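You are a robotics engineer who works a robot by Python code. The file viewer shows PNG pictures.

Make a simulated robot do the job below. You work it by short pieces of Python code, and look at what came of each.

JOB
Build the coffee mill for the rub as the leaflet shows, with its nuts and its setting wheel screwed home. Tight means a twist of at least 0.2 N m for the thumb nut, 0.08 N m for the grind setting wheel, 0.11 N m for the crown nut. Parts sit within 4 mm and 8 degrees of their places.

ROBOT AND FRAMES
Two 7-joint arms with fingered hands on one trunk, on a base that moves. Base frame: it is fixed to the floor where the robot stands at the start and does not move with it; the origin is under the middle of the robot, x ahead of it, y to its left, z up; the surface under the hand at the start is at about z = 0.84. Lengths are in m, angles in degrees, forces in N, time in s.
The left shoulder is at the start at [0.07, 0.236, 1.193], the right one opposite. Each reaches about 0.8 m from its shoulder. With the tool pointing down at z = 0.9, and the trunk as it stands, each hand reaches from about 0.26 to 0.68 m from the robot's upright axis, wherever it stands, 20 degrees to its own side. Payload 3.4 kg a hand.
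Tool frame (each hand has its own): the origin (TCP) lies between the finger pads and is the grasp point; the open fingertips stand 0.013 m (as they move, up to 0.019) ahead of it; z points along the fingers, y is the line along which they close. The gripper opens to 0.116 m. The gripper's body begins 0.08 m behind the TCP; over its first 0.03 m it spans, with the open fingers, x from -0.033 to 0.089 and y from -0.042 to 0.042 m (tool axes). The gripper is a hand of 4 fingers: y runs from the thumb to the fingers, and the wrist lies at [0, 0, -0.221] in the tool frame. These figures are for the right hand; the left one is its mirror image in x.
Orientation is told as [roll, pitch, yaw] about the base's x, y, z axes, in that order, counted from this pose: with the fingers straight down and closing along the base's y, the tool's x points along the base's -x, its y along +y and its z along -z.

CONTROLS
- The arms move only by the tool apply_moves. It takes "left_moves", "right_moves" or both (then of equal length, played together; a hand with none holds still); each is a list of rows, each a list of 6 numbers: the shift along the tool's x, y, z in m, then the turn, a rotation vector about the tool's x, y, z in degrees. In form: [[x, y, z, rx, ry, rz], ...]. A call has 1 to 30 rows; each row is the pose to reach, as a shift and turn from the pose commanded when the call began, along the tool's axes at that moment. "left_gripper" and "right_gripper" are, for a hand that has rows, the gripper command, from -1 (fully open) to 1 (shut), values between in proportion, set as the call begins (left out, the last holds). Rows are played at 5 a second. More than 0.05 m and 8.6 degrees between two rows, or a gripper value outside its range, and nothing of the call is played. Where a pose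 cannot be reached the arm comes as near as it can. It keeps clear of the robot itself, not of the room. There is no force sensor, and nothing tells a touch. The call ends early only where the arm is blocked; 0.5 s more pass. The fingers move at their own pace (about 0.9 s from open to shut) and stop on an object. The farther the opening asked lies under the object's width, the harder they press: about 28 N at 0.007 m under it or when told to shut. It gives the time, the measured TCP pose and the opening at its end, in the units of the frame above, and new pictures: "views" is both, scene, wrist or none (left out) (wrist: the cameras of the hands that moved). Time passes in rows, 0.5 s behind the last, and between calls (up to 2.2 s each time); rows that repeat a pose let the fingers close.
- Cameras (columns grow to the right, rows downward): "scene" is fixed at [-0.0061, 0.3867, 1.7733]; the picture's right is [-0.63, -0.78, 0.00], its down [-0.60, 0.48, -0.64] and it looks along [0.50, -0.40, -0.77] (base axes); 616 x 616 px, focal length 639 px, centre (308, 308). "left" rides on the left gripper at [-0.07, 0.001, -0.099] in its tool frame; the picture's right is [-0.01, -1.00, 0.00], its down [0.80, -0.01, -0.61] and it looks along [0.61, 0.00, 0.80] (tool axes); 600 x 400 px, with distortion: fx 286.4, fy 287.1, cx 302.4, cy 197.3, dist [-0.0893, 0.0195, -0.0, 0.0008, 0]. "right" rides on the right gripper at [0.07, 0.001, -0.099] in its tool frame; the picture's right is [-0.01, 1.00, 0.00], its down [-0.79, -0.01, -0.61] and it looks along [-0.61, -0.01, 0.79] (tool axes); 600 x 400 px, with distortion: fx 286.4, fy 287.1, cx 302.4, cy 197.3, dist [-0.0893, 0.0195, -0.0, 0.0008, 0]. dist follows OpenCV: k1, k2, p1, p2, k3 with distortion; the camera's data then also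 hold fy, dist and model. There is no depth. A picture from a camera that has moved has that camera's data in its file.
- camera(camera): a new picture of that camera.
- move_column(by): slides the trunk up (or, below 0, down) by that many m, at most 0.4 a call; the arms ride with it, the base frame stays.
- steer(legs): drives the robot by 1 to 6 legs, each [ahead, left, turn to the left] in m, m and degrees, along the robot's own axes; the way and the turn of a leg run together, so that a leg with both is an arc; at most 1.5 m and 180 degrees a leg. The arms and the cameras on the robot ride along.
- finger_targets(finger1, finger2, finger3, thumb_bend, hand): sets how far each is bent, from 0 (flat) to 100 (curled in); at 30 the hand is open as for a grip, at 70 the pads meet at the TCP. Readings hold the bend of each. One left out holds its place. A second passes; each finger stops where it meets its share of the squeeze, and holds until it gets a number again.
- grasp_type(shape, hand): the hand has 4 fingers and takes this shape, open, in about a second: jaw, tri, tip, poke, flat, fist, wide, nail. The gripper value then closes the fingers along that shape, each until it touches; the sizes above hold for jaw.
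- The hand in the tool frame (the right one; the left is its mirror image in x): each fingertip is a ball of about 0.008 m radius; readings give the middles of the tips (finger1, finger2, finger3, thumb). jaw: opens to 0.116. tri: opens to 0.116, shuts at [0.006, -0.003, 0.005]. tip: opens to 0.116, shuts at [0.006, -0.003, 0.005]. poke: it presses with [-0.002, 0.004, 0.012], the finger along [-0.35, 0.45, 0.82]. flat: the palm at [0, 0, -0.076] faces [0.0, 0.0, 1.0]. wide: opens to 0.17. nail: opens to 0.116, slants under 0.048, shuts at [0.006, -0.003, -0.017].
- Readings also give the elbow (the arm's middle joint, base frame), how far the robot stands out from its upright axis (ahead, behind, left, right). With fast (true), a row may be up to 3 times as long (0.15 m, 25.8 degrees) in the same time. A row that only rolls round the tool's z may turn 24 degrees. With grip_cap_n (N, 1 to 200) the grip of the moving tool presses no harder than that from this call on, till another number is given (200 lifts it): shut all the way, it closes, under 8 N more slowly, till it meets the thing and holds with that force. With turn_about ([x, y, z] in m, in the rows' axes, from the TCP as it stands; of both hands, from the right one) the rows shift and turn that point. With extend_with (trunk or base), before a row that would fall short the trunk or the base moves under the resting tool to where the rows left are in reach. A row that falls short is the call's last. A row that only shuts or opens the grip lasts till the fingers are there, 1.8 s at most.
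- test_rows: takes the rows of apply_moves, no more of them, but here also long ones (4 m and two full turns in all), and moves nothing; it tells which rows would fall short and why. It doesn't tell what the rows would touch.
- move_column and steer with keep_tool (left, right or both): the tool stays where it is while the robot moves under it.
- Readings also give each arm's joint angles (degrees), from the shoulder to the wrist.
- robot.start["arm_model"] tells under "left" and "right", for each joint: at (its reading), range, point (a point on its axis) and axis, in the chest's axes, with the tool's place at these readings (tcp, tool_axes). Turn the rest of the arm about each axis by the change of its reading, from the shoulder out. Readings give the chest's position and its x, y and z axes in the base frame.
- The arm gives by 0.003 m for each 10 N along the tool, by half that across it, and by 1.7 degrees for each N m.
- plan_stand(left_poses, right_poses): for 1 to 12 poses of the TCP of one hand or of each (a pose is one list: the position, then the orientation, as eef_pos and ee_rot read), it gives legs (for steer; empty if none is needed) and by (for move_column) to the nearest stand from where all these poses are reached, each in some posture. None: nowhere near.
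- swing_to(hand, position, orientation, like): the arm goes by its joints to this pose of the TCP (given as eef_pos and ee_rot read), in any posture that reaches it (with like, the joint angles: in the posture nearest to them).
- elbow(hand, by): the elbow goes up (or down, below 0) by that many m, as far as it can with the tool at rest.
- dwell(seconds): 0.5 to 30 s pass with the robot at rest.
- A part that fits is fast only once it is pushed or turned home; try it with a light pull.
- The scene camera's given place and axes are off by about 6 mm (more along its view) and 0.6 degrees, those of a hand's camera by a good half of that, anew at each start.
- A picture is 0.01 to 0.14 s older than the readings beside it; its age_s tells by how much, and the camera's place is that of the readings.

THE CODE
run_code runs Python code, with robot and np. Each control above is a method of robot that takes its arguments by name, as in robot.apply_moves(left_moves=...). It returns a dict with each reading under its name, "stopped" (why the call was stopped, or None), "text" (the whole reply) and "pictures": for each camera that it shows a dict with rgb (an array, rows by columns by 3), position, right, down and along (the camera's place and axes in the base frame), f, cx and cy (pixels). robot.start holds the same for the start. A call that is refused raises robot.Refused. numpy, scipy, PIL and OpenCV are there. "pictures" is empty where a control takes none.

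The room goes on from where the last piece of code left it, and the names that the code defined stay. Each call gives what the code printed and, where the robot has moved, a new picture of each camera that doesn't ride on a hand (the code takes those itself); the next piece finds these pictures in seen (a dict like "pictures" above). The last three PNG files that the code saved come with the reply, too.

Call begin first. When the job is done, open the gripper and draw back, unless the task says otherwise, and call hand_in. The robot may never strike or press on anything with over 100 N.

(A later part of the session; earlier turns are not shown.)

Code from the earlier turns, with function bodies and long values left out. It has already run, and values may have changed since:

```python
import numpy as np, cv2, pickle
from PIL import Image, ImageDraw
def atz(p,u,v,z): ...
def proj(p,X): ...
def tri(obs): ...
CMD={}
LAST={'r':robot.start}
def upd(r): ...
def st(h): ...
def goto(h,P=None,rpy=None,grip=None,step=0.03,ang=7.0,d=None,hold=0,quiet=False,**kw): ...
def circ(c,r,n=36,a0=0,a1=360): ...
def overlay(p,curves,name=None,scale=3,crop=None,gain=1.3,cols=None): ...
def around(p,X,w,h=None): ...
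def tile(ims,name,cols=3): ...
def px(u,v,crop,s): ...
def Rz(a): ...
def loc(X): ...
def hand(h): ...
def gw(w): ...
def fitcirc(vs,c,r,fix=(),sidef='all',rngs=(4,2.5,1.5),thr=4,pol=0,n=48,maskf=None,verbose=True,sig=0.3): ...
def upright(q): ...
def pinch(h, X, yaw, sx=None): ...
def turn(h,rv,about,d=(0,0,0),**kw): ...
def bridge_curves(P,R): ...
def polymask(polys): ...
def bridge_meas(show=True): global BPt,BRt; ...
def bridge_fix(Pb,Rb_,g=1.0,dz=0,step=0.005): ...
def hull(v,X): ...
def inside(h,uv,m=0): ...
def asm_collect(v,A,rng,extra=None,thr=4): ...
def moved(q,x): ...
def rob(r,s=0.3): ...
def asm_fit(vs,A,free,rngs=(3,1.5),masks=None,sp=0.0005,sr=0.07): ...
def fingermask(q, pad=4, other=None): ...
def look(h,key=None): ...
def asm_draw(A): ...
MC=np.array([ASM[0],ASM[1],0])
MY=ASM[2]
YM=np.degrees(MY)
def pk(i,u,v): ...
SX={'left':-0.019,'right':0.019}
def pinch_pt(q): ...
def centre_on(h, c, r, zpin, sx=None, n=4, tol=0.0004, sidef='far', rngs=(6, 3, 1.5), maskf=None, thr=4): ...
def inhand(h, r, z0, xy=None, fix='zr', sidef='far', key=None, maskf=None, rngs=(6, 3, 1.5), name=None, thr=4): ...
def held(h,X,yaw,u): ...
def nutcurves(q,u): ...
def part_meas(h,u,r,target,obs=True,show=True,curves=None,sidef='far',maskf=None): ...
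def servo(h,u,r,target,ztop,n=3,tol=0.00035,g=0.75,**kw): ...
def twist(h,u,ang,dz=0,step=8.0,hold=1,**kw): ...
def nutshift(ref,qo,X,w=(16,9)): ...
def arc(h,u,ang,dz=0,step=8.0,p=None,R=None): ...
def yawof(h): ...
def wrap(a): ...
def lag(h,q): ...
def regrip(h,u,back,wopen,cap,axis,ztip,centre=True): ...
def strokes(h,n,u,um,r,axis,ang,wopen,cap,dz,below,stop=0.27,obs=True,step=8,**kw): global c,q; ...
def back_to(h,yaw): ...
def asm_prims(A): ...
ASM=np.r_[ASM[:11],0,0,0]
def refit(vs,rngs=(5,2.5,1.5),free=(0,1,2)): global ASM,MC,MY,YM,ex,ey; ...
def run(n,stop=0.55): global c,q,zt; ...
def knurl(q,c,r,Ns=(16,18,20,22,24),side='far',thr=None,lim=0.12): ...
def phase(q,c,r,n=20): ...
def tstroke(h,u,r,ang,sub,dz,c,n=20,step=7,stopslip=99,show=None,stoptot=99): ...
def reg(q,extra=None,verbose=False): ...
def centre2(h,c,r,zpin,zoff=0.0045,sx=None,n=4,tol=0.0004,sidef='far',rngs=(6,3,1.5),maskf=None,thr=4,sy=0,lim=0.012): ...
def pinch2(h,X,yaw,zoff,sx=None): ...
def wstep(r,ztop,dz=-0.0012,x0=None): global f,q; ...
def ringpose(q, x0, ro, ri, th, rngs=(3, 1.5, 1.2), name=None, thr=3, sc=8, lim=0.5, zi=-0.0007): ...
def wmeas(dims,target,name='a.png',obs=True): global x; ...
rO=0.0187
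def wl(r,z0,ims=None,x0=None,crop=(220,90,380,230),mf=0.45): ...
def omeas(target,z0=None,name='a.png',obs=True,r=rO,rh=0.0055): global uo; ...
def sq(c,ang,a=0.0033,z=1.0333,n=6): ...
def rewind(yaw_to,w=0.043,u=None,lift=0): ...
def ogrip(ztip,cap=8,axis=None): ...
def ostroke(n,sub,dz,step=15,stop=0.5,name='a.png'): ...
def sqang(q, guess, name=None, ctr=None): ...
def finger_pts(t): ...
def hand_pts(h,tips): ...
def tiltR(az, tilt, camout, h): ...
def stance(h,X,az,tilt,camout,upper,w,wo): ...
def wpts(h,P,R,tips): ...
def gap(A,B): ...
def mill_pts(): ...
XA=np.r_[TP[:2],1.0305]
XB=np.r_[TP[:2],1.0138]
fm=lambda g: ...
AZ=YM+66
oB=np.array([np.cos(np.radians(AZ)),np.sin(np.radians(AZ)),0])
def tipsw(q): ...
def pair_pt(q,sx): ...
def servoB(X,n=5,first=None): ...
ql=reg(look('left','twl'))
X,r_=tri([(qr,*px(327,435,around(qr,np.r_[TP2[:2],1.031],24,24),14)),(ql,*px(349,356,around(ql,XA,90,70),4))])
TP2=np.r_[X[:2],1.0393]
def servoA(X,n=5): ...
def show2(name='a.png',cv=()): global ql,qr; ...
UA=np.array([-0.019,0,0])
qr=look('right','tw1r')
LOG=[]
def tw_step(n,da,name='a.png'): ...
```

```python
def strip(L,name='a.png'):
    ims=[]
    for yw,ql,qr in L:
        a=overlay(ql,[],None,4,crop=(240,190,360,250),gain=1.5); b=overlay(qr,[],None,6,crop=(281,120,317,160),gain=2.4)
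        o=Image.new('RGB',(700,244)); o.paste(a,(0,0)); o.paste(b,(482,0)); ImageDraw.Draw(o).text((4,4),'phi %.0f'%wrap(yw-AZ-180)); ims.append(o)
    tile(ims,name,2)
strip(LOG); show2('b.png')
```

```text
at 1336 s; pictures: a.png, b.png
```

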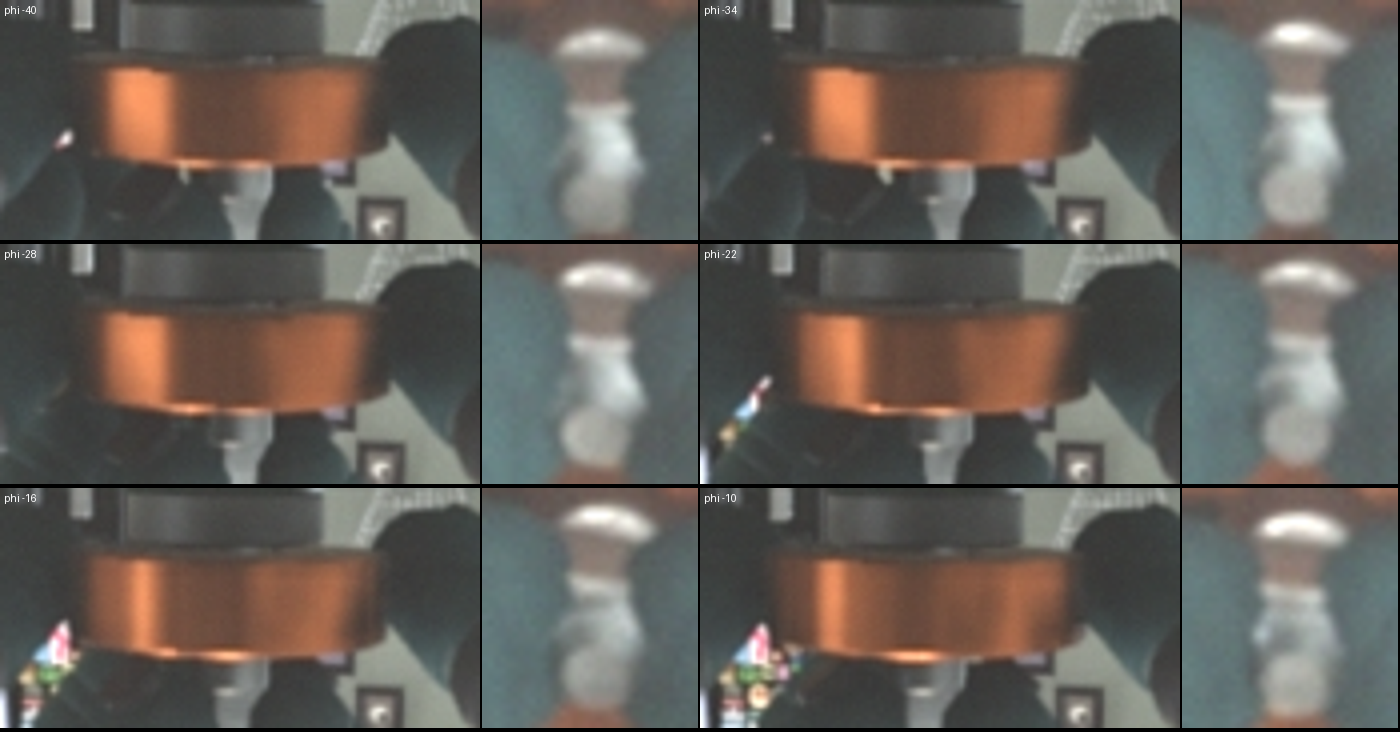

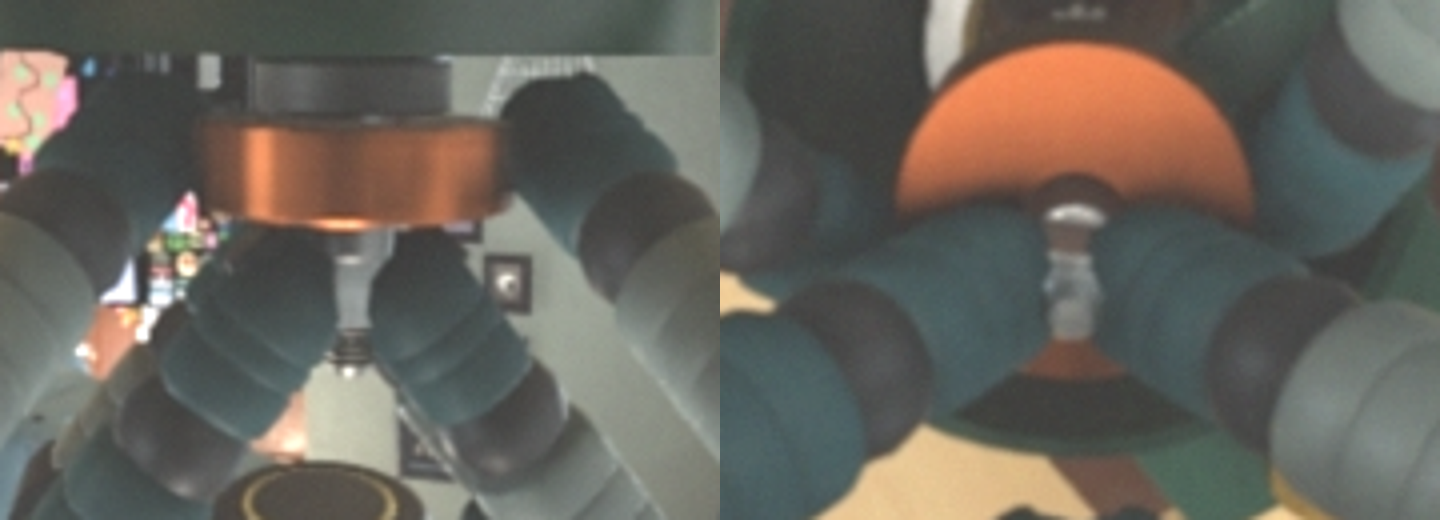

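```python
r=upd(robot.finger_targets(finger2=51,finger3=51,hand='left')); hand('left')
twist('right',UA,-30,step=6)
turn('left',10*np.cross([0,0,1.],oB),XB,ang=4,hold=1)
XB=np.r_[TP2[:2],1.0140]
ql=servoB(XB,4)
goto('left',grip=gw(0.09),hold=6,quiet=True); hand('left')
ql=servoB(XB,2)
ql=reg(look('left','twl')); qr=reg(look('right','twr'))
tile([overlay(ql,[tipsw(ql)],None,1.2,gain=1.4),overlay(qr,[tipsw(ql)],None,1.2,gain=1.6)],'a.png',2)
print(np.round([loc(t) for t in tipsw(ql)],4))
```

```text
left w 0.1351 bend [20.0, 51.0, 51.0, 28.0] tips mm [[-18.3, 74.7, -0.1], [19.0, 35.7, 5.1], [18.8, -35.4, 5.1], [-19.1, -75.0, -0.5]]
left t 1340.0 pos [0.4367 0.1815 0.9981] rot [0.0, 64.8, 73.9] dp_mm [-1.2 -2.8  1.7] drot [ 0.2 -0.1  0.2] w 0.1351 q [57.4, 61.9, -66.6, 87.5, -39.2, 80.8, -2.9]
  B err [-0.5  1.1  1.1]
  B err [-0.8  0.5 -0.5]
  B err [-0.2 -0.4 -0.8]
  B err [ 0.   0.5 -0. ]
  left w 0.0907 bend [39.0, 39.0, 39.0, 38.0] tips mm [[-17.9, 53.6, 5.3], [19.5, 53.0, 5.2], [19.1, -52.0, 4.7], [-19.0, -53.1, 5.1]]
  B err [1.  0.8 0.7]
  B err [1.1 0.7 0.7]
  B err [-0.2  0.1 -0.3]
[[-0.043   0.0354  0.9808]
 [-0.0489  0.0205  1.0146]
 [ 0.0473 -0.0215  1.0143]
 [ 0.0547 -0.0074  0.9797]]
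at 1344 s; pictures: scene, a.png
```

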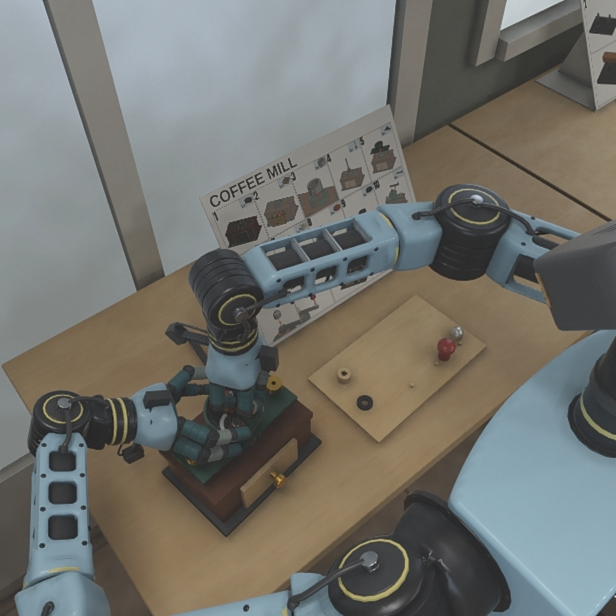

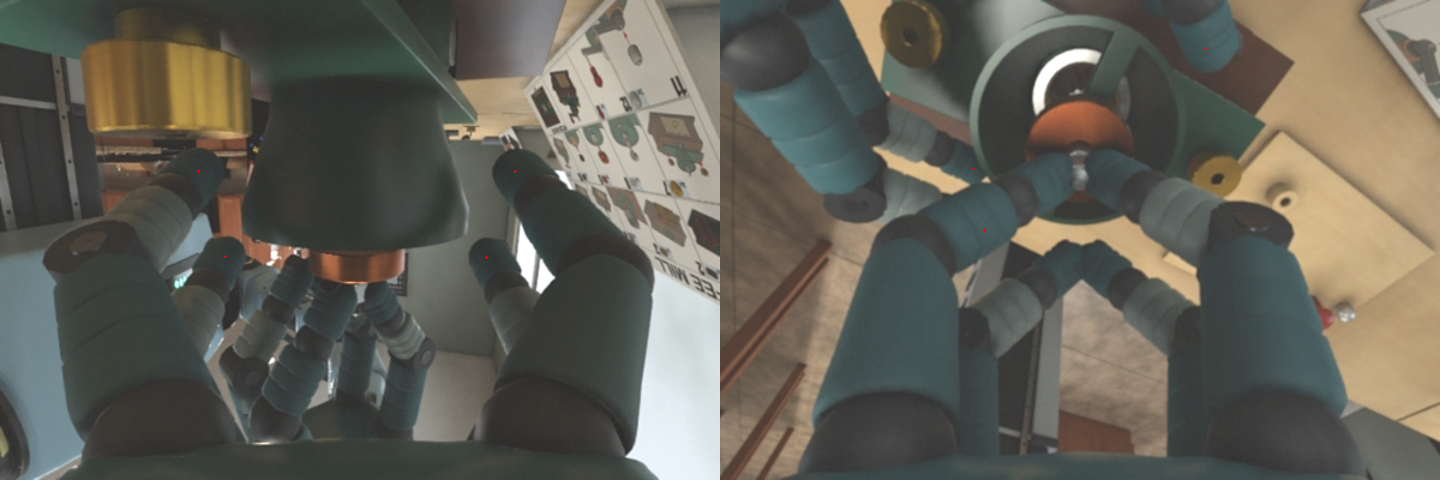

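```python
goto('left',grip=1,hold=16,grip_cap_n=16); hand('left'); st('right')
ql=reg(look('left','twl'),verbose=True); qr=reg(look('right','twr'),verbose=True)
print(np.round([loc(t) for t in tipsw(ql)],4))
tile([overlay(ql,[tipsw(ql),asm_draw(ASM)],None,2.5,crop=(160,110,440,300),gain=1.5),overlay(qr,[tipsw(ql)],None,2.5,crop=(160,30,440,220),gain=1.6)],'a.png',2)
```

```text
left t 1349.2 pos [0.437  0.1891 0.9975] rot [0.1, 64.4, 73.8] dp_mm [-1.1  2.9  0.2] drot [ 0.6 -0.1 -0. ] w 0.011 q [57.7, 62.4, -66.5, 87.4, -39.5, 81.5, -2.8]
  left w 0.011 bend [69.0, 71.0, 72.0, 65.0] tips mm [[-18.3, 10.2, 1.4], [19.6, 5.5, 2.7], [18.6, -2.9, 3.2], [-18.5, -12.9, 2.8]]
right t 1349.2 pos [0.4171 0.1605 1.0342] rot [0.4, -0.3, -146.3] dp_mm [-2.5 -2.2  0.8] drot [-0.5  0.  -0. ] w 0.0 q [95.2, -15.8, -86.0, 62.0, -87.0, 94.6, -45.6]
  reg left [ 0.56  0.24 -0.47] [ 0.02 -0.    0.02] (23, np.float64(0.53))
  reg right [ 0.3  -0.12 -0.04] [-0.01 -0.01  0.01] (5, np.float64(1.0))
[[ 0.0015  0.0283  0.9798]
 [-0.0014  0.0104  1.0135]
 [ 0.0063  0.007   1.0123]
 [ 0.0221  0.0179  0.979 ]]
at 1349 s; pictures: scene, a.png
```

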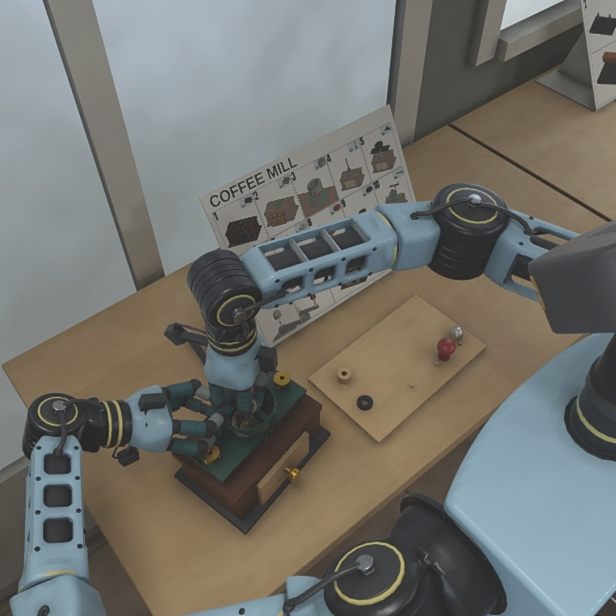

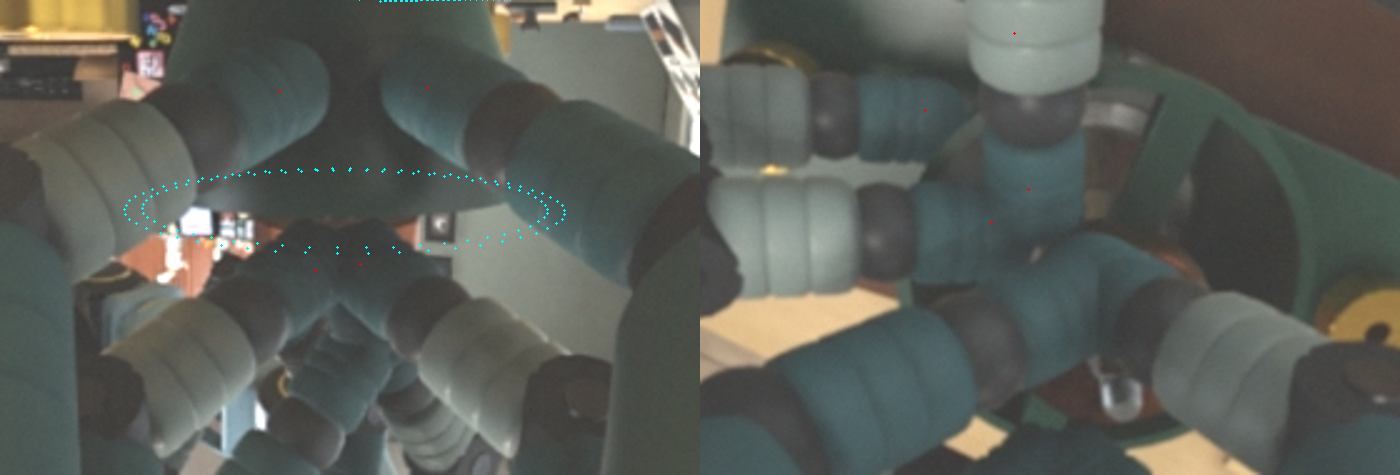

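```python
goto('left',d=0.03*oB+[0,0,0.008],step=0.008,quiet=True)
goto('right',d=[0,0,0.04],step=0.01,quiet=True)
goto('left',d=0.05*oB+[0,0,0.03],step=0.015,grip=-1,grip_cap_n=200,quiet=True)
turn('left',-20*np.cross([0,0,1.],oB),CMD['left'][0],ang=6,hold=1)
goto('right',d=[0,-0.015,0.02],grip=gw(0.08),hold=4)
ql=look('left','mv_l'); qr=look('right','mv_r')
tile([overlay(ql,[asm_draw(ASM)],None,1.25,gain=1.4),overlay(qr,[asm_draw(ASM)],None,1.25,gain=1.6)],'a.png',2)
```

```text
left t 1354.6 pos [0.4585 0.2607 1.0381] rot [0.2, 44.6, 74.0] dp_mm [-2.  -2.3  2.8] drot [0.4 0.  0.1] w 0.1157 q [70.1, 65.1, -65.1, 85.4, -54.3, 92.9, 5.5]
right t 1355.8 pos [0.4167 0.1432 1.0943] rot [0.3, -0.2, -146.2] dp_mm [-2.9 -4.5  0.9] drot [-0.4 -0.   0.1] w 0.08 q [100.7, -13.8, -81.4, 62.8, -83.6, 100.2, -45.8]
at 1356 s; pictures: scene, a.png
```

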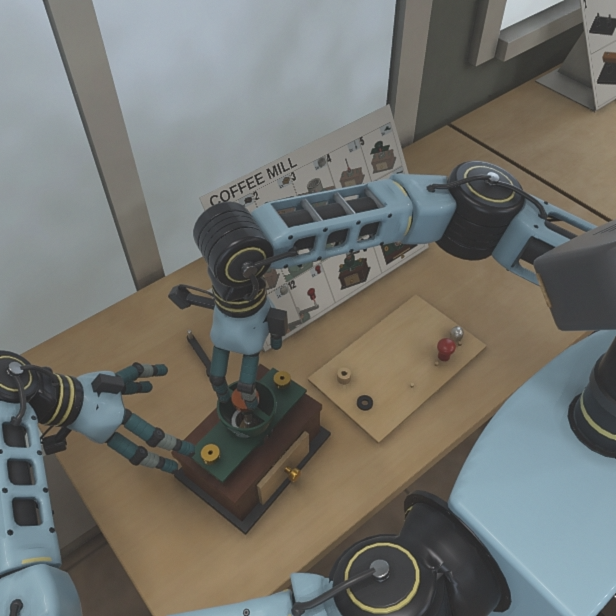

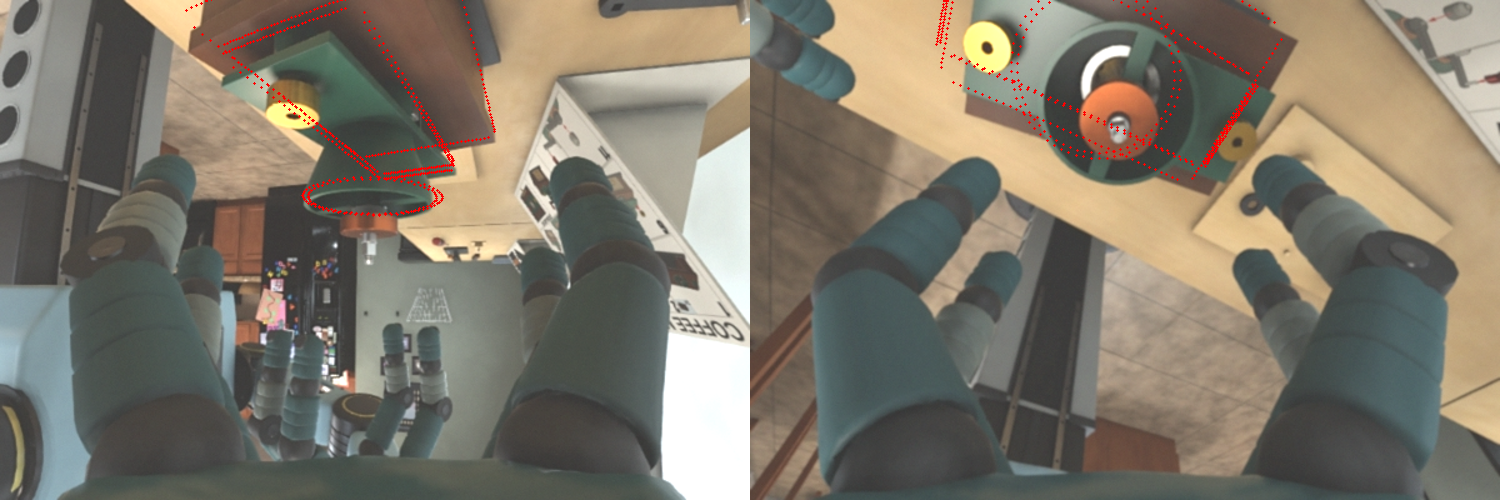

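```python
MC0,YM0=MC.copy(),YM
nl=atz(qr,237/1.25,47/1.25,0.9732); nr=atz(qr,487/1.25,142/1.25,0.9732); d=nl-nr; print(nl,nr,np.linalg.norm(d))
yw=np.arctan2(d[1],d[0])-np.pi/2; c=(nl+nr)/2-Rz(yw)@np.array([0.001,-0.0012,0])
ASM[:3]=[c[0],c[1],yw]
vs=[ql,qr]
for i,y_ in enumerate([np.degrees(yw)+180,np.degrees(yw)+270]):
    P,R=pinch('right',np.r_[c[:2],1.075],y_); goto('right',P,R,ang=8,hold=1,quiet=True); vs.append(look('right','mv_r%d'%i))
v2=refit(vs,rngs=(6,3,1.5),free=(0,1,2,11,12,13))
print('shift',(MC-MC0)*1000,YM-YM0)
f=fitcirc(v2,np.r_[MC[:2],1.0185],rO,fix='r',sidef='far',rngs=(4,2,1.5)); print('wheel',loc(f[:3]))
tile([overlay(v,[asm_draw(ASM),circ(f[:3],rO)[0]],None,1.2,gain=1.5) for v in v2],'a.png',2)
```

```text
[0.4095 0.2286 0.9732] [0.4434 0.076  0.9732] 0.15633379420671253
mill [0.4251 0.1533] 12.520507923735217 moved mm [-0.1  0.1] deg 0.0 body [ 1.17 -0.59] 0.03 (509, np.float64(0.13))
[[-0.13 -2.1  -0.22  0.03 -0.02  0.02]
 [-0.1   0.53 -0.82 -0.    0.01 -0.01]
 [ 0.05  1.03 -0.56  0.02  0.01  0.  ]
 [ 0.19  0.54  0.39 -0.06  0.02  0.01]]
shift [ -7.5934 -17.3322   0.    ] 4.77096578753027
  circ [0.4258 0.1534 1.0191 0.0187] n 119 med 0.1
wheel [ 0.0007 -0.0001  1.0191]
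at 1360 s; pictures: scene, a.png
```

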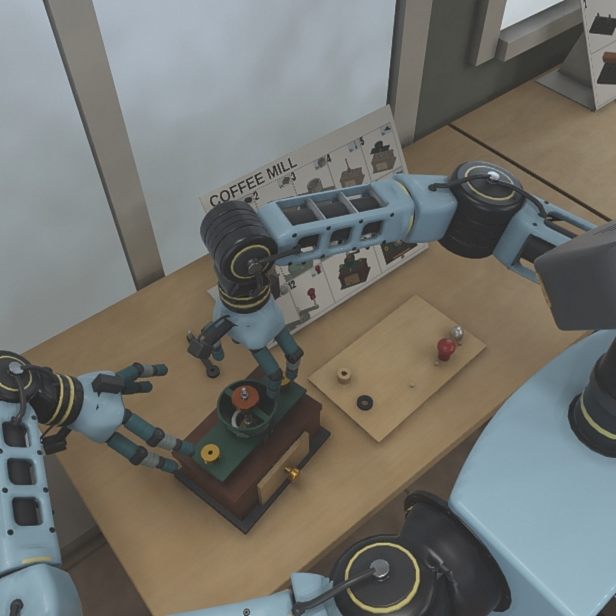

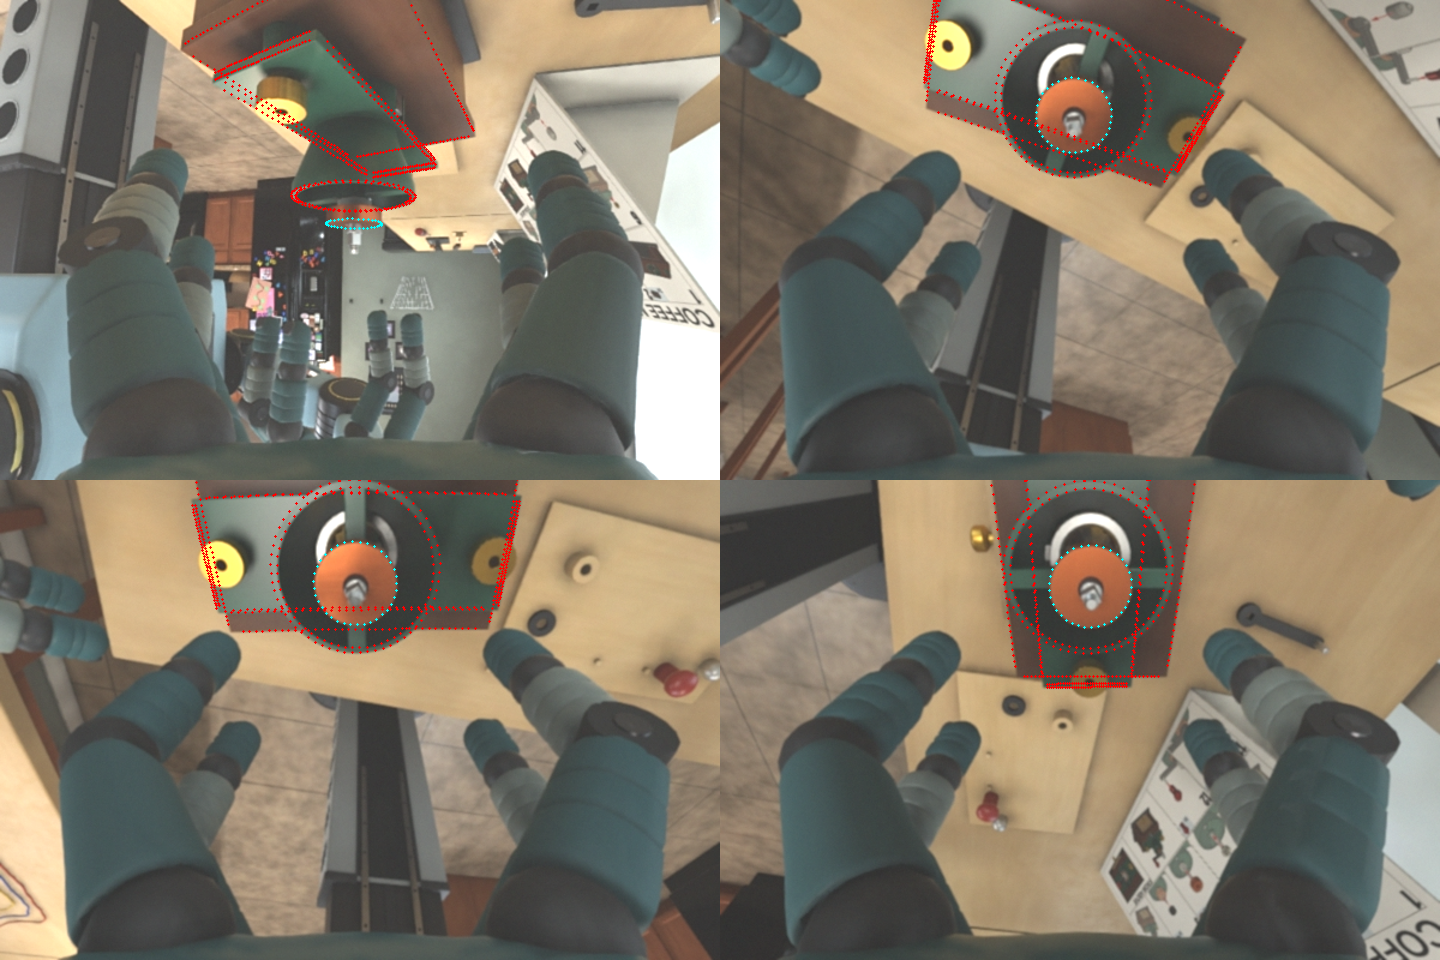

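```python
h='right'
TP=np.r_[f[:2],1.0393]; ZO=1.0188
def pushtest(r,ctr,ztop,nmax=14,dz=0.001,maxslip=0.0028):
    rows=[]
    for k in range(nmax+1):
        if k: goto(h,d=[0,0,-dz],hold=1,quiet=True)
        q=look(h); tp=q['T'][0]; f=fitcirc([upright(q)],[-SX[h],0,ztop-tp[2]],r,fix='r',sidef='all',verbose=False,rngs=(4,2,1.5),maskf=lambda N:np.abs(N[:,0])>0.5)
        rows.append((CMD[h][0][2],tp[2],ztop-f[2],f[0],q['tips'][[0,3],2].mean(),(q['tips'][0,1]-q['tips'][3,1])/2))
        if rows[0][1]-rows[-1][1]>maxslip or LAST.get('bad'): break
    a=np.array(rows); print('   cmd  ',np.round((a[:,0]-a[0,0])*1000,1)); print('   tool ',np.round((a[:,1]-a[0,1])*1000,1)); print('   give ',np.round((a[:,1]-a[:,0])*1000,1)); print('   vis  ',np.round((a[:,2]-a[0,2])*1000,1)); print('   tip z',np.round(a[:,4]*1000,1),'y',np.round(a[:,5]*1000,1))
    return a
P,R=pinch(h,np.r_[TP[:2],1.045],YM+250)
goto(h,P+[0.003,0.003,0],R,grip=gw(0.052),hold=2,quiet=True)
goto(h,d=[0,0,-0.024],step=0.01,hold=1,quiet=True)
q,f=centre2(h,np.r_[TP[:2],ZO],rO,1.0168,n=4,sidef='all'); print('free give',(q['T'][0][2]-CMD[h][0][2])*1000)
z0=CMD[h][0].copy()
r=upd(robot.finger_targets(finger1=76,thumb_bend=76,hand=h)); upd(robot.dwell(seconds=1.5)); hand(h)
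a1=pushtest(rO,TP,ZO)
goto(h,d=[0,0,(a1[-1,1]-a1[-1,0])-(a1[0,1]-a1[0,0])],hold=1,quiet=True)
goto(h,grip=gw(0.052),hold=6,quiet=True); st(h)
```

```text
centre err mm [ 0.4  0.  -6.4] circle off [ 0.3 -0.1]
  centre err mm [-0.2 -0.6 -2.7] circle off [-0.3 -0.5]
  centre err mm [-0.1  0.1  0.1] circle off [ 0.  -0.5]
free give 1.262563100537184
  right w 0.033 bend [57.0, 53.0, 52.0, 64.0] tips mm [[19.3, 26.8, 5.8], [-18.4, 33.0, 4.7], [-19.2, -34.3, 5.9], [18.7, -20.9, 7.3]]
   cmd   [ 0. -1. -2. -3. -4. -5. -6. -7.]
   tool  [ 0.  -0.3 -1.4 -1.6 -1.8 -2.4 -2.4 -3.8]
   give  [2.8 3.5 3.4 4.2 5.  5.4 6.4 6. ]
   vis   [  0.  -20.6 -20.2 -23.8   4.1  -2.2   3.6 -26.1]
   tip z [6.6 6.6 6.6 6.6 5.8 6.2 6.2 5.6] y [23.8 23.8 23.8 23.8 23.3 24.2 24.2 23.4]
right t 1371.6 pos [0.4221 0.1339 1.0166] rot [0.1, -0.1, -97.5] dp_mm [-4.3 -3.2  0.3] drot [-0.1 -0.1 -0. ] w 0.053 q [92.9, -10.3, -86.9, 68.2, -88.5, 93.4, -93.8]
at 1372 s; pictures: scene, a.png
```

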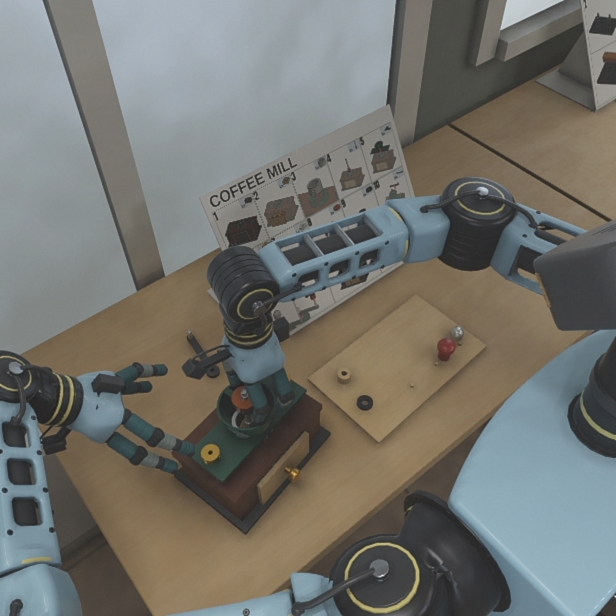

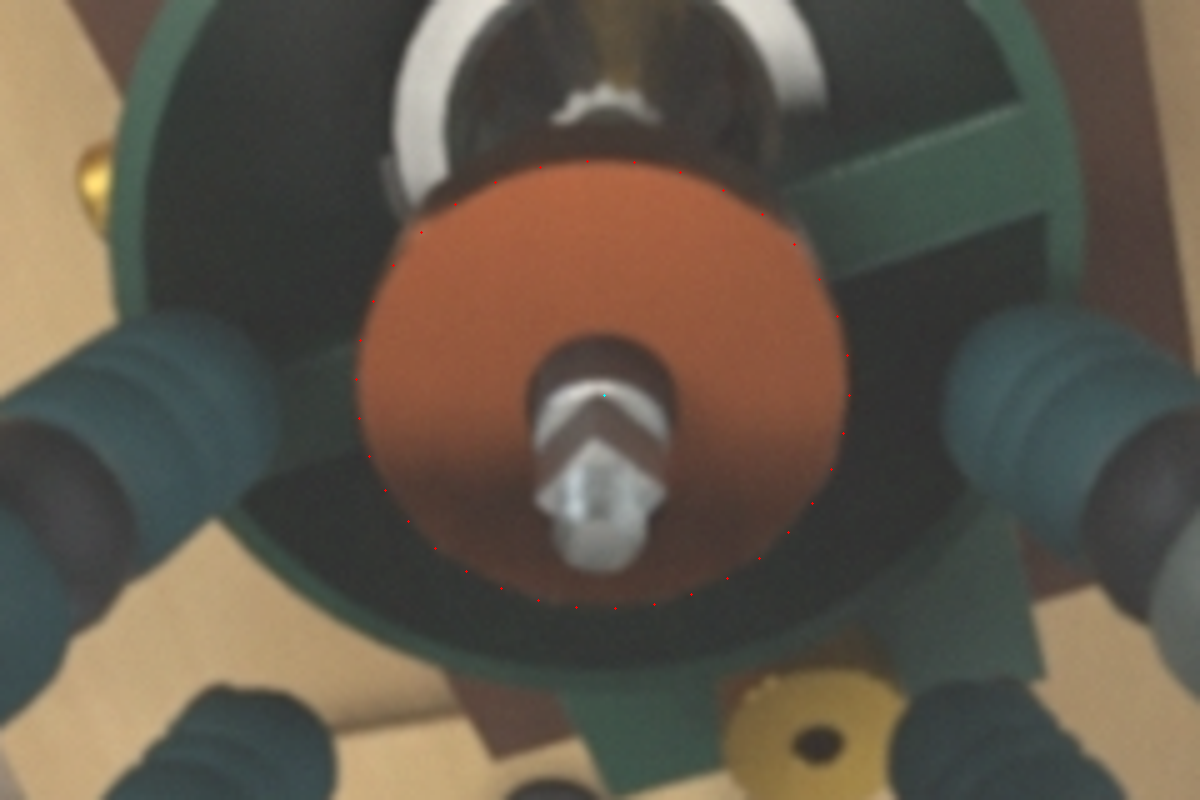

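```python
goto(h,d=[0,0,0.035],step=0.012,hold=1,quiet=True)
v2=refit([look(h),look('left')],rngs=(8,4,2,1.5))
f=fitcirc(v2,np.r_[MC[:2],ZO],rO,fix='r',sidef='far',rngs=(4,2,1.5)); print('wheel',loc(f[:3])); TP=np.r_[f[:2],1.0393]
P,R=pinch(h,np.r_[TP[:2],1.05],YM+250,sx=-0.019)
goto(h,P+[0.004,0.003,0],R,hold=1,quiet=True)
goto(h,d=[0,0,-0.026],step=0.01,hold=1,quiet=True)
q,f=centre2(h,np.r_[TP[:2],ZO],rO,1.0168,sx=-0.019,n=5,sidef='all'); print('free give',(q['T'][0][2]-CMD[h][0][2])*1000)
r=upd(robot.finger_targets(finger2=76,finger3=76,hand=h)); upd(robot.dwell(seconds=1.5)); hand(h)
def pushtest(r,x0,ztop,nmax=14,dz=0.001,maxslip=0.0035):
    rows=[]; f=None
    for k in range(nmax+1):
        if k: goto(h,d=[0,0,-dz],hold=1,quiet=True)
        q=look(h); tp=q['T'][0]; uq=upright(q)
        g=[x0,0,ztop-tp[2]] if f is None else [f[0],f[1],f[2]+0.0003]
        f=fitcirc([uq],g,r,fix='zr' if f is None else 'xr',sidef='all',verbose=False,rngs=(4,2,1.5),maskf=lambda N:np.abs(N[:,0])>0.6)
        I=[0,3] if x0*SX[h]<0 else [1,2]
        rows.append((CMD[h][0][2],tp[2],ztop-f[2],f[0],q['tips'][I,2].mean(),(q['tips'][I[0],1]-q['tips'][I[1],1])/2))
        if rows[0][1]-rows[-1][1]>maxslip or LAST.get('bad'): break
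    overlay(uq,[circ(f[:3],r)[0]],'a.png',5,crop=around(uq,f[:3],90,60),gain=1.7)
    a=np.array(rows); print('   cmd  ',np.round((a[:,0]-a[0,0])*1000,1)); print('   tool ',np.round((a[:,1]-a[0,1])*1000,1)); print('   give ',np.round((a[:,1]-a[:,0])*1000,1)); print('   vis  ',np.round((a[:,2]-a[0,2])*1000,1)); print('   tip z',np.round(a[:,4]*1000,1),'y',np.round(a[:,5]*1000,1))
    return a
a1=pushtest(rO,0.019,ZO)
goto(h,d=[0,0,(a1[-1,1]-a1[-1,0])-(a1[0,1]-a1[0,0])],hold=1,quiet=True)
goto(h,grip=gw(0.052),hold=6,quiet=True); st(h)
```

```text
mill [0.4256 0.1546] 12.553954602353123 moved mm [0.4 1.3] deg 0.03 body [ 1.17 -0.59] 0.03 (246, np.float64(0.2))
[[ 0.76  1.09  0.03 -0.05 -0.02 -0.01]
 [-0.76 -1.09 -0.64  0.03 -0.01 -0.  ]]
  circ [0.4264 0.1546 1.0189 0.0187] n 43 med 0.15
wheel [ 0.0008 -0.0002  1.0189]
  centre err mm [-1.4 -1.5 -8.8] circle off [-0.9 -1.3]
  centre err mm [-0.3  0.5 -3.7] circle off [-0.9 -0.6]
  centre err mm [-0.8  0.3 -1.2] circle off [-0.  -1.7]
  centre err mm [-0.3 -0.2 -0.6] circle off [ 0.5 -1.4]
free give 1.612396052172116
  right w 0.0539 bend [52.0, 59.0, 58.0, 52.0] tips mm [[19.0, 34.4, 3.7], [-18.8, 24.2, 3.8], [-18.2, -24.5, 4.1], [17.9, -35.0, 5.1]]
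   cmd   [ 0. -1. -2. -3. -4. -5. -6. -7.]
   tool  [ 0.  -0.8 -1.1 -1.4 -1.8 -2.1 -3.  -3.5]
   give  [1.4 1.6 2.3 3.  3.6 4.2 4.4 4.9]
   vis   [ 0.  -0.5 -1.1 -1.2 -1.6 -2.2 -2.6 -3.8]
   tip z [4.  4.  3.8 3.8 3.8 4.  4.2 4.2] y [24.4 24.4 23.8 23.8 23.8 24.4 24.  24. ]
right t 1384.7 pos [0.4278 0.1735 1.019 ] rot [0.0, -0.1, -97.5] dp_mm [-3.2 -2.4  2.2] drot [-0.1  0.  -0.1] w 0.0481 q [93.5, -20.8, -87.4, 53.0, -88.3, 93.1, -98.5]
at 1385 s; pictures: scene, a.png
```

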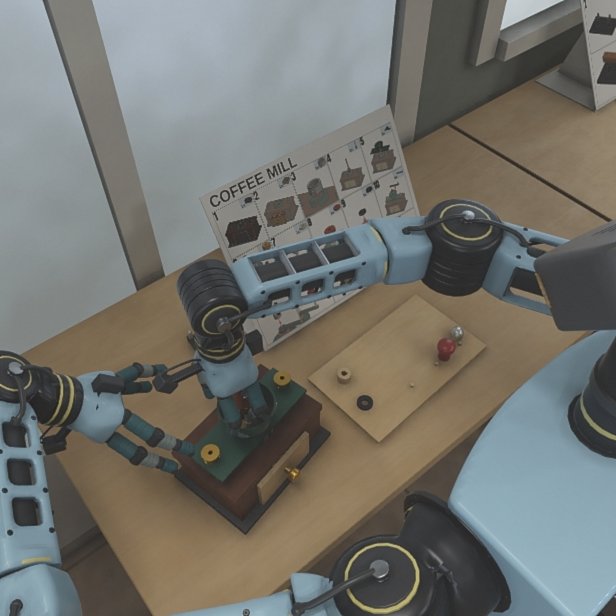

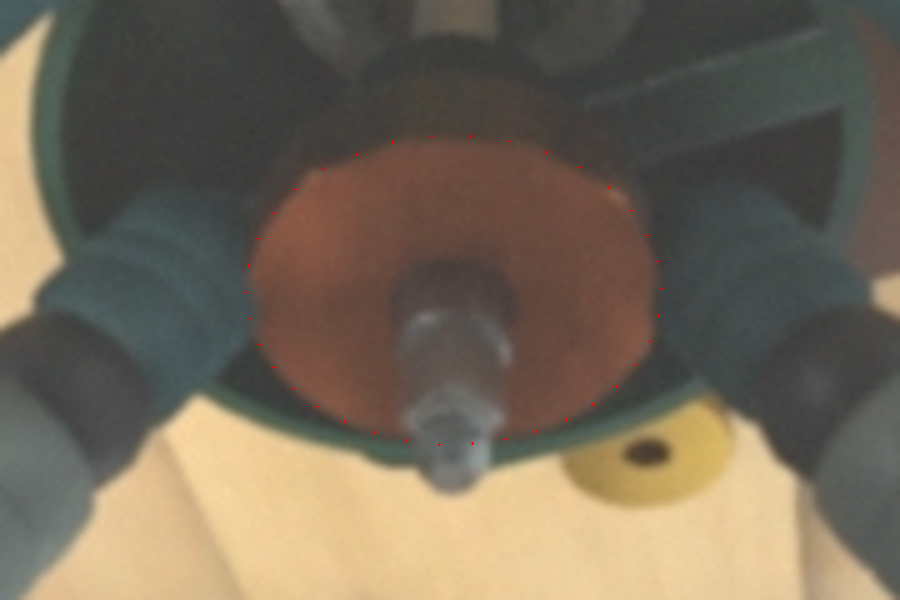

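```python
goto(h,d=[0,0,0.05],step=0.012,quiet=True)
AZ=YM+65; oB=np.array([np.cos(np.radians(AZ)),np.sin(np.radians(AZ)),0])
PA,RA=pinch(h,np.r_[TP[:2],1.08],YM+205)
goto(h,PA+[0.003,0.002,0],RA,grip=gw(0.06),hold=1,quiet=True)
v2=refit([look(h),look('left')],rngs=(5,2.5,1.5))
f=fitcirc(v2,np.r_[MC[:2],ZO],rO,fix='r',sidef='far',rngs=(4,2,1.5)); print('wheel',loc(f[:3])); TP=np.r_[f[:2],1.0393]
print(sqang(v2[0],25,'b.png'))
XB=np.r_[TP[:2],1.0145]+0.0004*oB; XA=np.r_[TP[:2],1.030]
PB,RB=stance('left',XB,AZ,55,1,1,0.0243,0.066)[:2]
goto('left',PB+0.08*oB+[0,0,0.035],RB,ang=6,step=0.02,quiet=True)
r=upd(robot.finger_targets(finger1=20,finger2=51,finger3=51,thumb_bend=20,hand='left'))
goto('left',PB-0.03*RB[:,2]+[0.002,0.003,0],RB,step=0.015,hold=1,quiet=True); hand('left')
ql=servoB(XB,6)
show2(cv=[circ(np.r_[TP[:2],ZO],rO)[0],tipsw(ql)])
```

```text
mill [0.4254 0.1545] 12.489768234088933 moved mm [-0.1 -0.1] deg -0.06 body [ 1.17 -0.59] 0.03 (245, np.float64(0.17))
[[ 0.44  1.05 -0.56 -0.01 -0.01 -0.  ]
 [-0.44 -1.05 -0.25  0.01 -0.01 -0.  ]]
  circ [0.426  0.1542 1.0189 0.0187] n 52 med 0.09
wheel [ 0.0005 -0.0004  1.0189]
(np.float64(26.96328438305875), 15)
  left w 0.136 bend [20.0, 51.0, 51.0, 11.0] tips mm [[-19.3, 74.7, 0.0], [19.2, 35.9, 4.8], [18.9, -35.9, 5.5], [-18.5, -76.4, 0.5]]
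  B err [-10.  -21.7 -19.3]
  B err [-2.3 -3.4 -2.6]
  B err [-1.3 -1.1 -0.9]
  B err [-0.4 -0.8 -0.5]
  B err [-0.2 -0.7  0.2]
  B err [ 0.8  0.5 -0.5]
  B err [-0.4  0.2  0.1]
at 1396 s; pictures: scene, b.png, a.png
```

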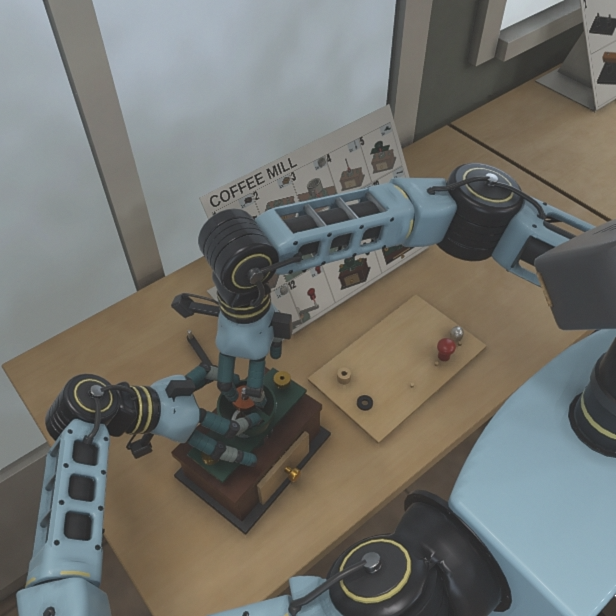

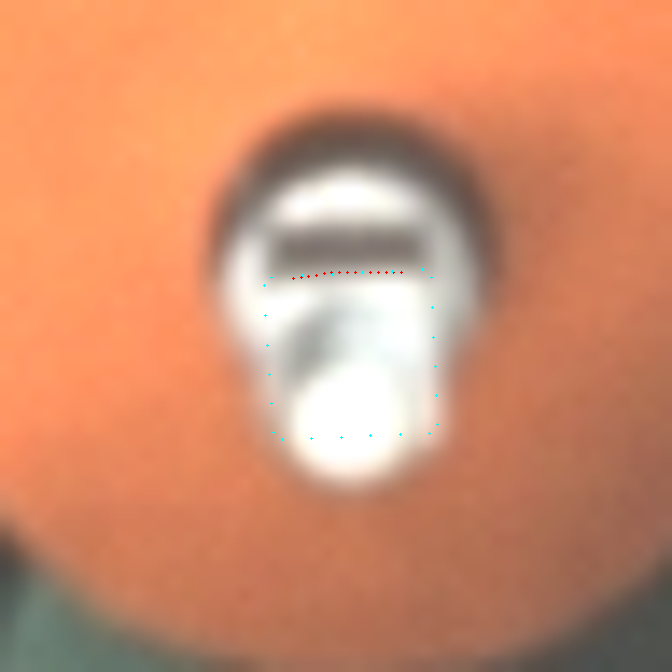

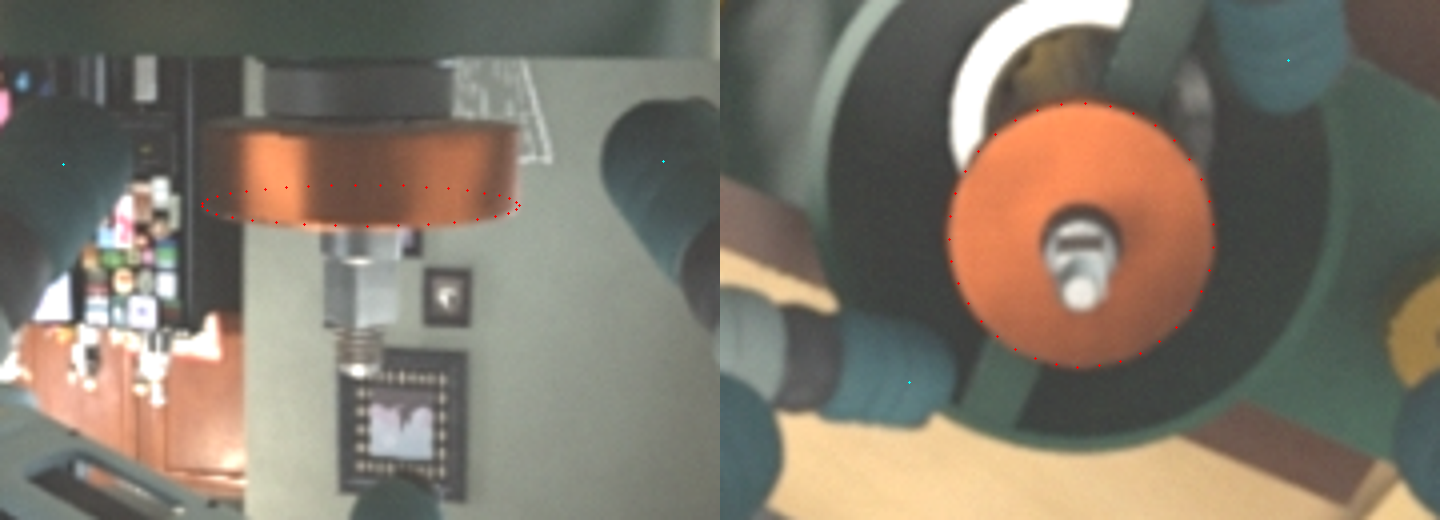

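```python
REF=(ql,qr)
goto(h,grip=gw(0.02),hold=3,quiet=True)
goto(h,d=[0,0,-0.02],step=0.01,quiet=True)
qr=servoA(np.r_[TP[:2],1.030],6)
goto('right',grip=1,hold=8,grip_cap_n=200,quiet=True); hand('right')
r=upd(robot.finger_targets(finger2=80,finger3=80,hand='left')); r=upd(robot.dwell(seconds=1)); hand('left'); st('left'); st('right')
show2()
```

```text
A err [ -0.9  -1.3 -31.1]
  A err [-0.6  0.7 -5.8]
  A err [ 0.1  0.1 -1.2]
  A err [ 0.2 -0.5 -0. ]
  right w 0.0 bend [69.0, 71.0, 72.0, 71.0] tips mm [[18.9, 9.0, 4.1], [-19.2, 5.8, 3.9], [-19.0, -3.9, 3.9], [18.1, -7.5, 3.4]]
  left w 0.136 bend [20.0, 59.0, 59.0, 11.0] tips mm [[-19.3, 74.7, 0.0], [19.0, 24.1, 4.5], [19.1, -24.4, 3.8], [-18.5, -76.4, 0.5]]
left t 1405.3 pos [0.429  0.1686 1.0026] rot [-0.2, 54.4, 77.4] dp_mm [-1.7 -3.1  3.2] drot [ 0.6 -0.2  0. ] w 0.136 q [59.4, 65.8, -65.9, 99.3, -49.2, 73.6, 9.2]
right t 1405.3 pos [0.4094 0.1415 1.0339] rot [0.2, -0.2, -142.2] dp_mm [-3.9 -2.9  1.6] drot [-0.3  0.   0.2] w 0.0 q [93.9, -11.4, -85.1, 69.1, -88.1, 95.2, -46.9]
at 1405 s; pictures: scene, a.png
```

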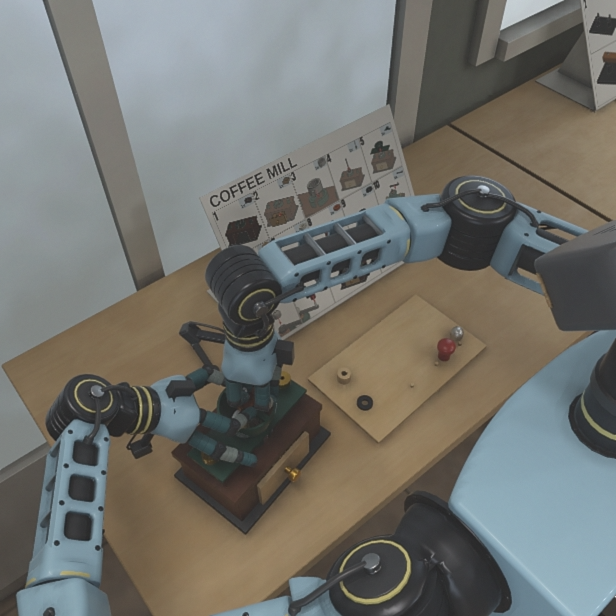

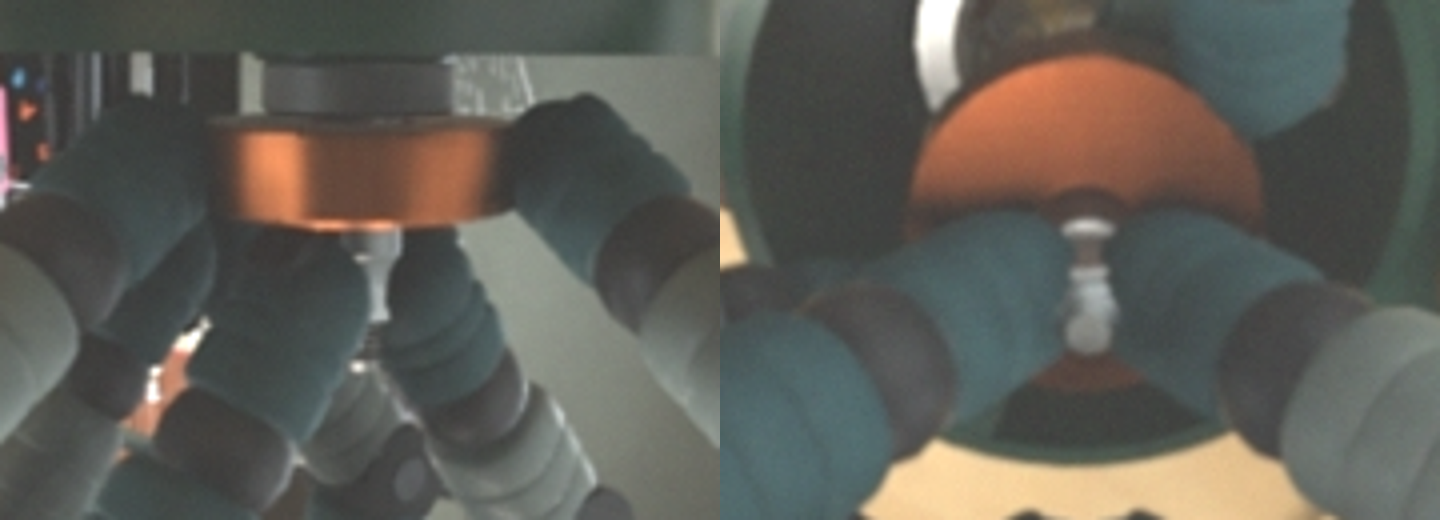

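```python
LOG=[]
def tw_step(n,da):
    for k in range(n+1):
        if k: twist('right',UA,da,step=6,hold=0)
        elif LOG: continue
        ql=look('left','twl'); qr=look('right','twr'); LOG.append((yawof('right'),ql,qr))
        ph=wrap(yawof('right')-AZ-180); lr=lag('right',qr); ll=lag('left',ql)
        print('phi %.0f lagA %.2f lagB %.2f'%(ph,lr[2],ll[2]),'dA',np.round((qr['T'][0]-CMD['right'][0])*1000,1),'dB',np.round((ql['T'][0]-CMD['left'][0])*1000,1),'tipsA',np.round(qr['tips'][[0,3],1]*1000,1),'tipsB',np.round(ql['tips'][[1,2],1:]*1000,1).tolist())
        if LAST.get('bad'): break
tw_step(7,6); strip(LOG)
```

```text
phi -40 lagA 0.24 lagB -0.07 dA [-4.  -2.6  1.6] dB [-1.3 -3.2  2.9] tipsA [ 9.  -6.8] tipsB [[24.1, 4.5], [-24.4, 3.8]]
phi -34 lagA 0.21 lagB 0.00 dA [-4.3 -2.9  1.3] dB [-1.2 -3.2  2.9] tipsA [ 9.  -6.8] tipsB [[24.1, 4.5], [-24.4, 3.8]]
phi -28 lagA 0.20 lagB -0.05 dA [-4.1 -2.3  2.7] dB [-1.3 -3.3  2.8] tipsA [ 9.  -6.8] tipsB [[24.1, 4.5], [-24.4, 3.8]]
phi -22 lagA 0.27 lagB 0.03 dA [-4.2 -4.2  1.7] dB [-1.6 -3.1  2.4] tipsA [ 9.  -6.8] tipsB [[24.1, 4.5], [-24.4, 3.8]]
phi -16 lagA -0.17 lagB 0.03 dA [-3.6 -3.3  1.9] dB [-1.5 -3.1  2.4] tipsA [ 9.  -6.8] tipsB [[24.1, 4.5], [-24.4, 3.8]]
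phi -10 lagA -0.06 lagB 0.09 dA [-3.8 -2.2  2. ] dB [-1.4 -3.1  2.4] tipsA [ 9.  -6.6] tipsB [[24.1, 4.5], [-24.4, 3.8]]
phi -4 lagA -0.07 lagB 0.11 dA [-4.3 -3.5  2.4] dB [-1.4 -3.2  2.4] tipsA [ 9.  -6.6] tipsB [[24.1, 4.5], [-24.4, 3.8]]
phi 2 lagA -0.03 lagB 0.18 dA [-4.2 -3.6  2.1] dB [-1.3 -3.   2.4] tipsA [ 9.  -6.6] tipsB [[24.1, 4.5], [-24.4, 3.8]]
at 1411 s; pictures: scene, a.png
```

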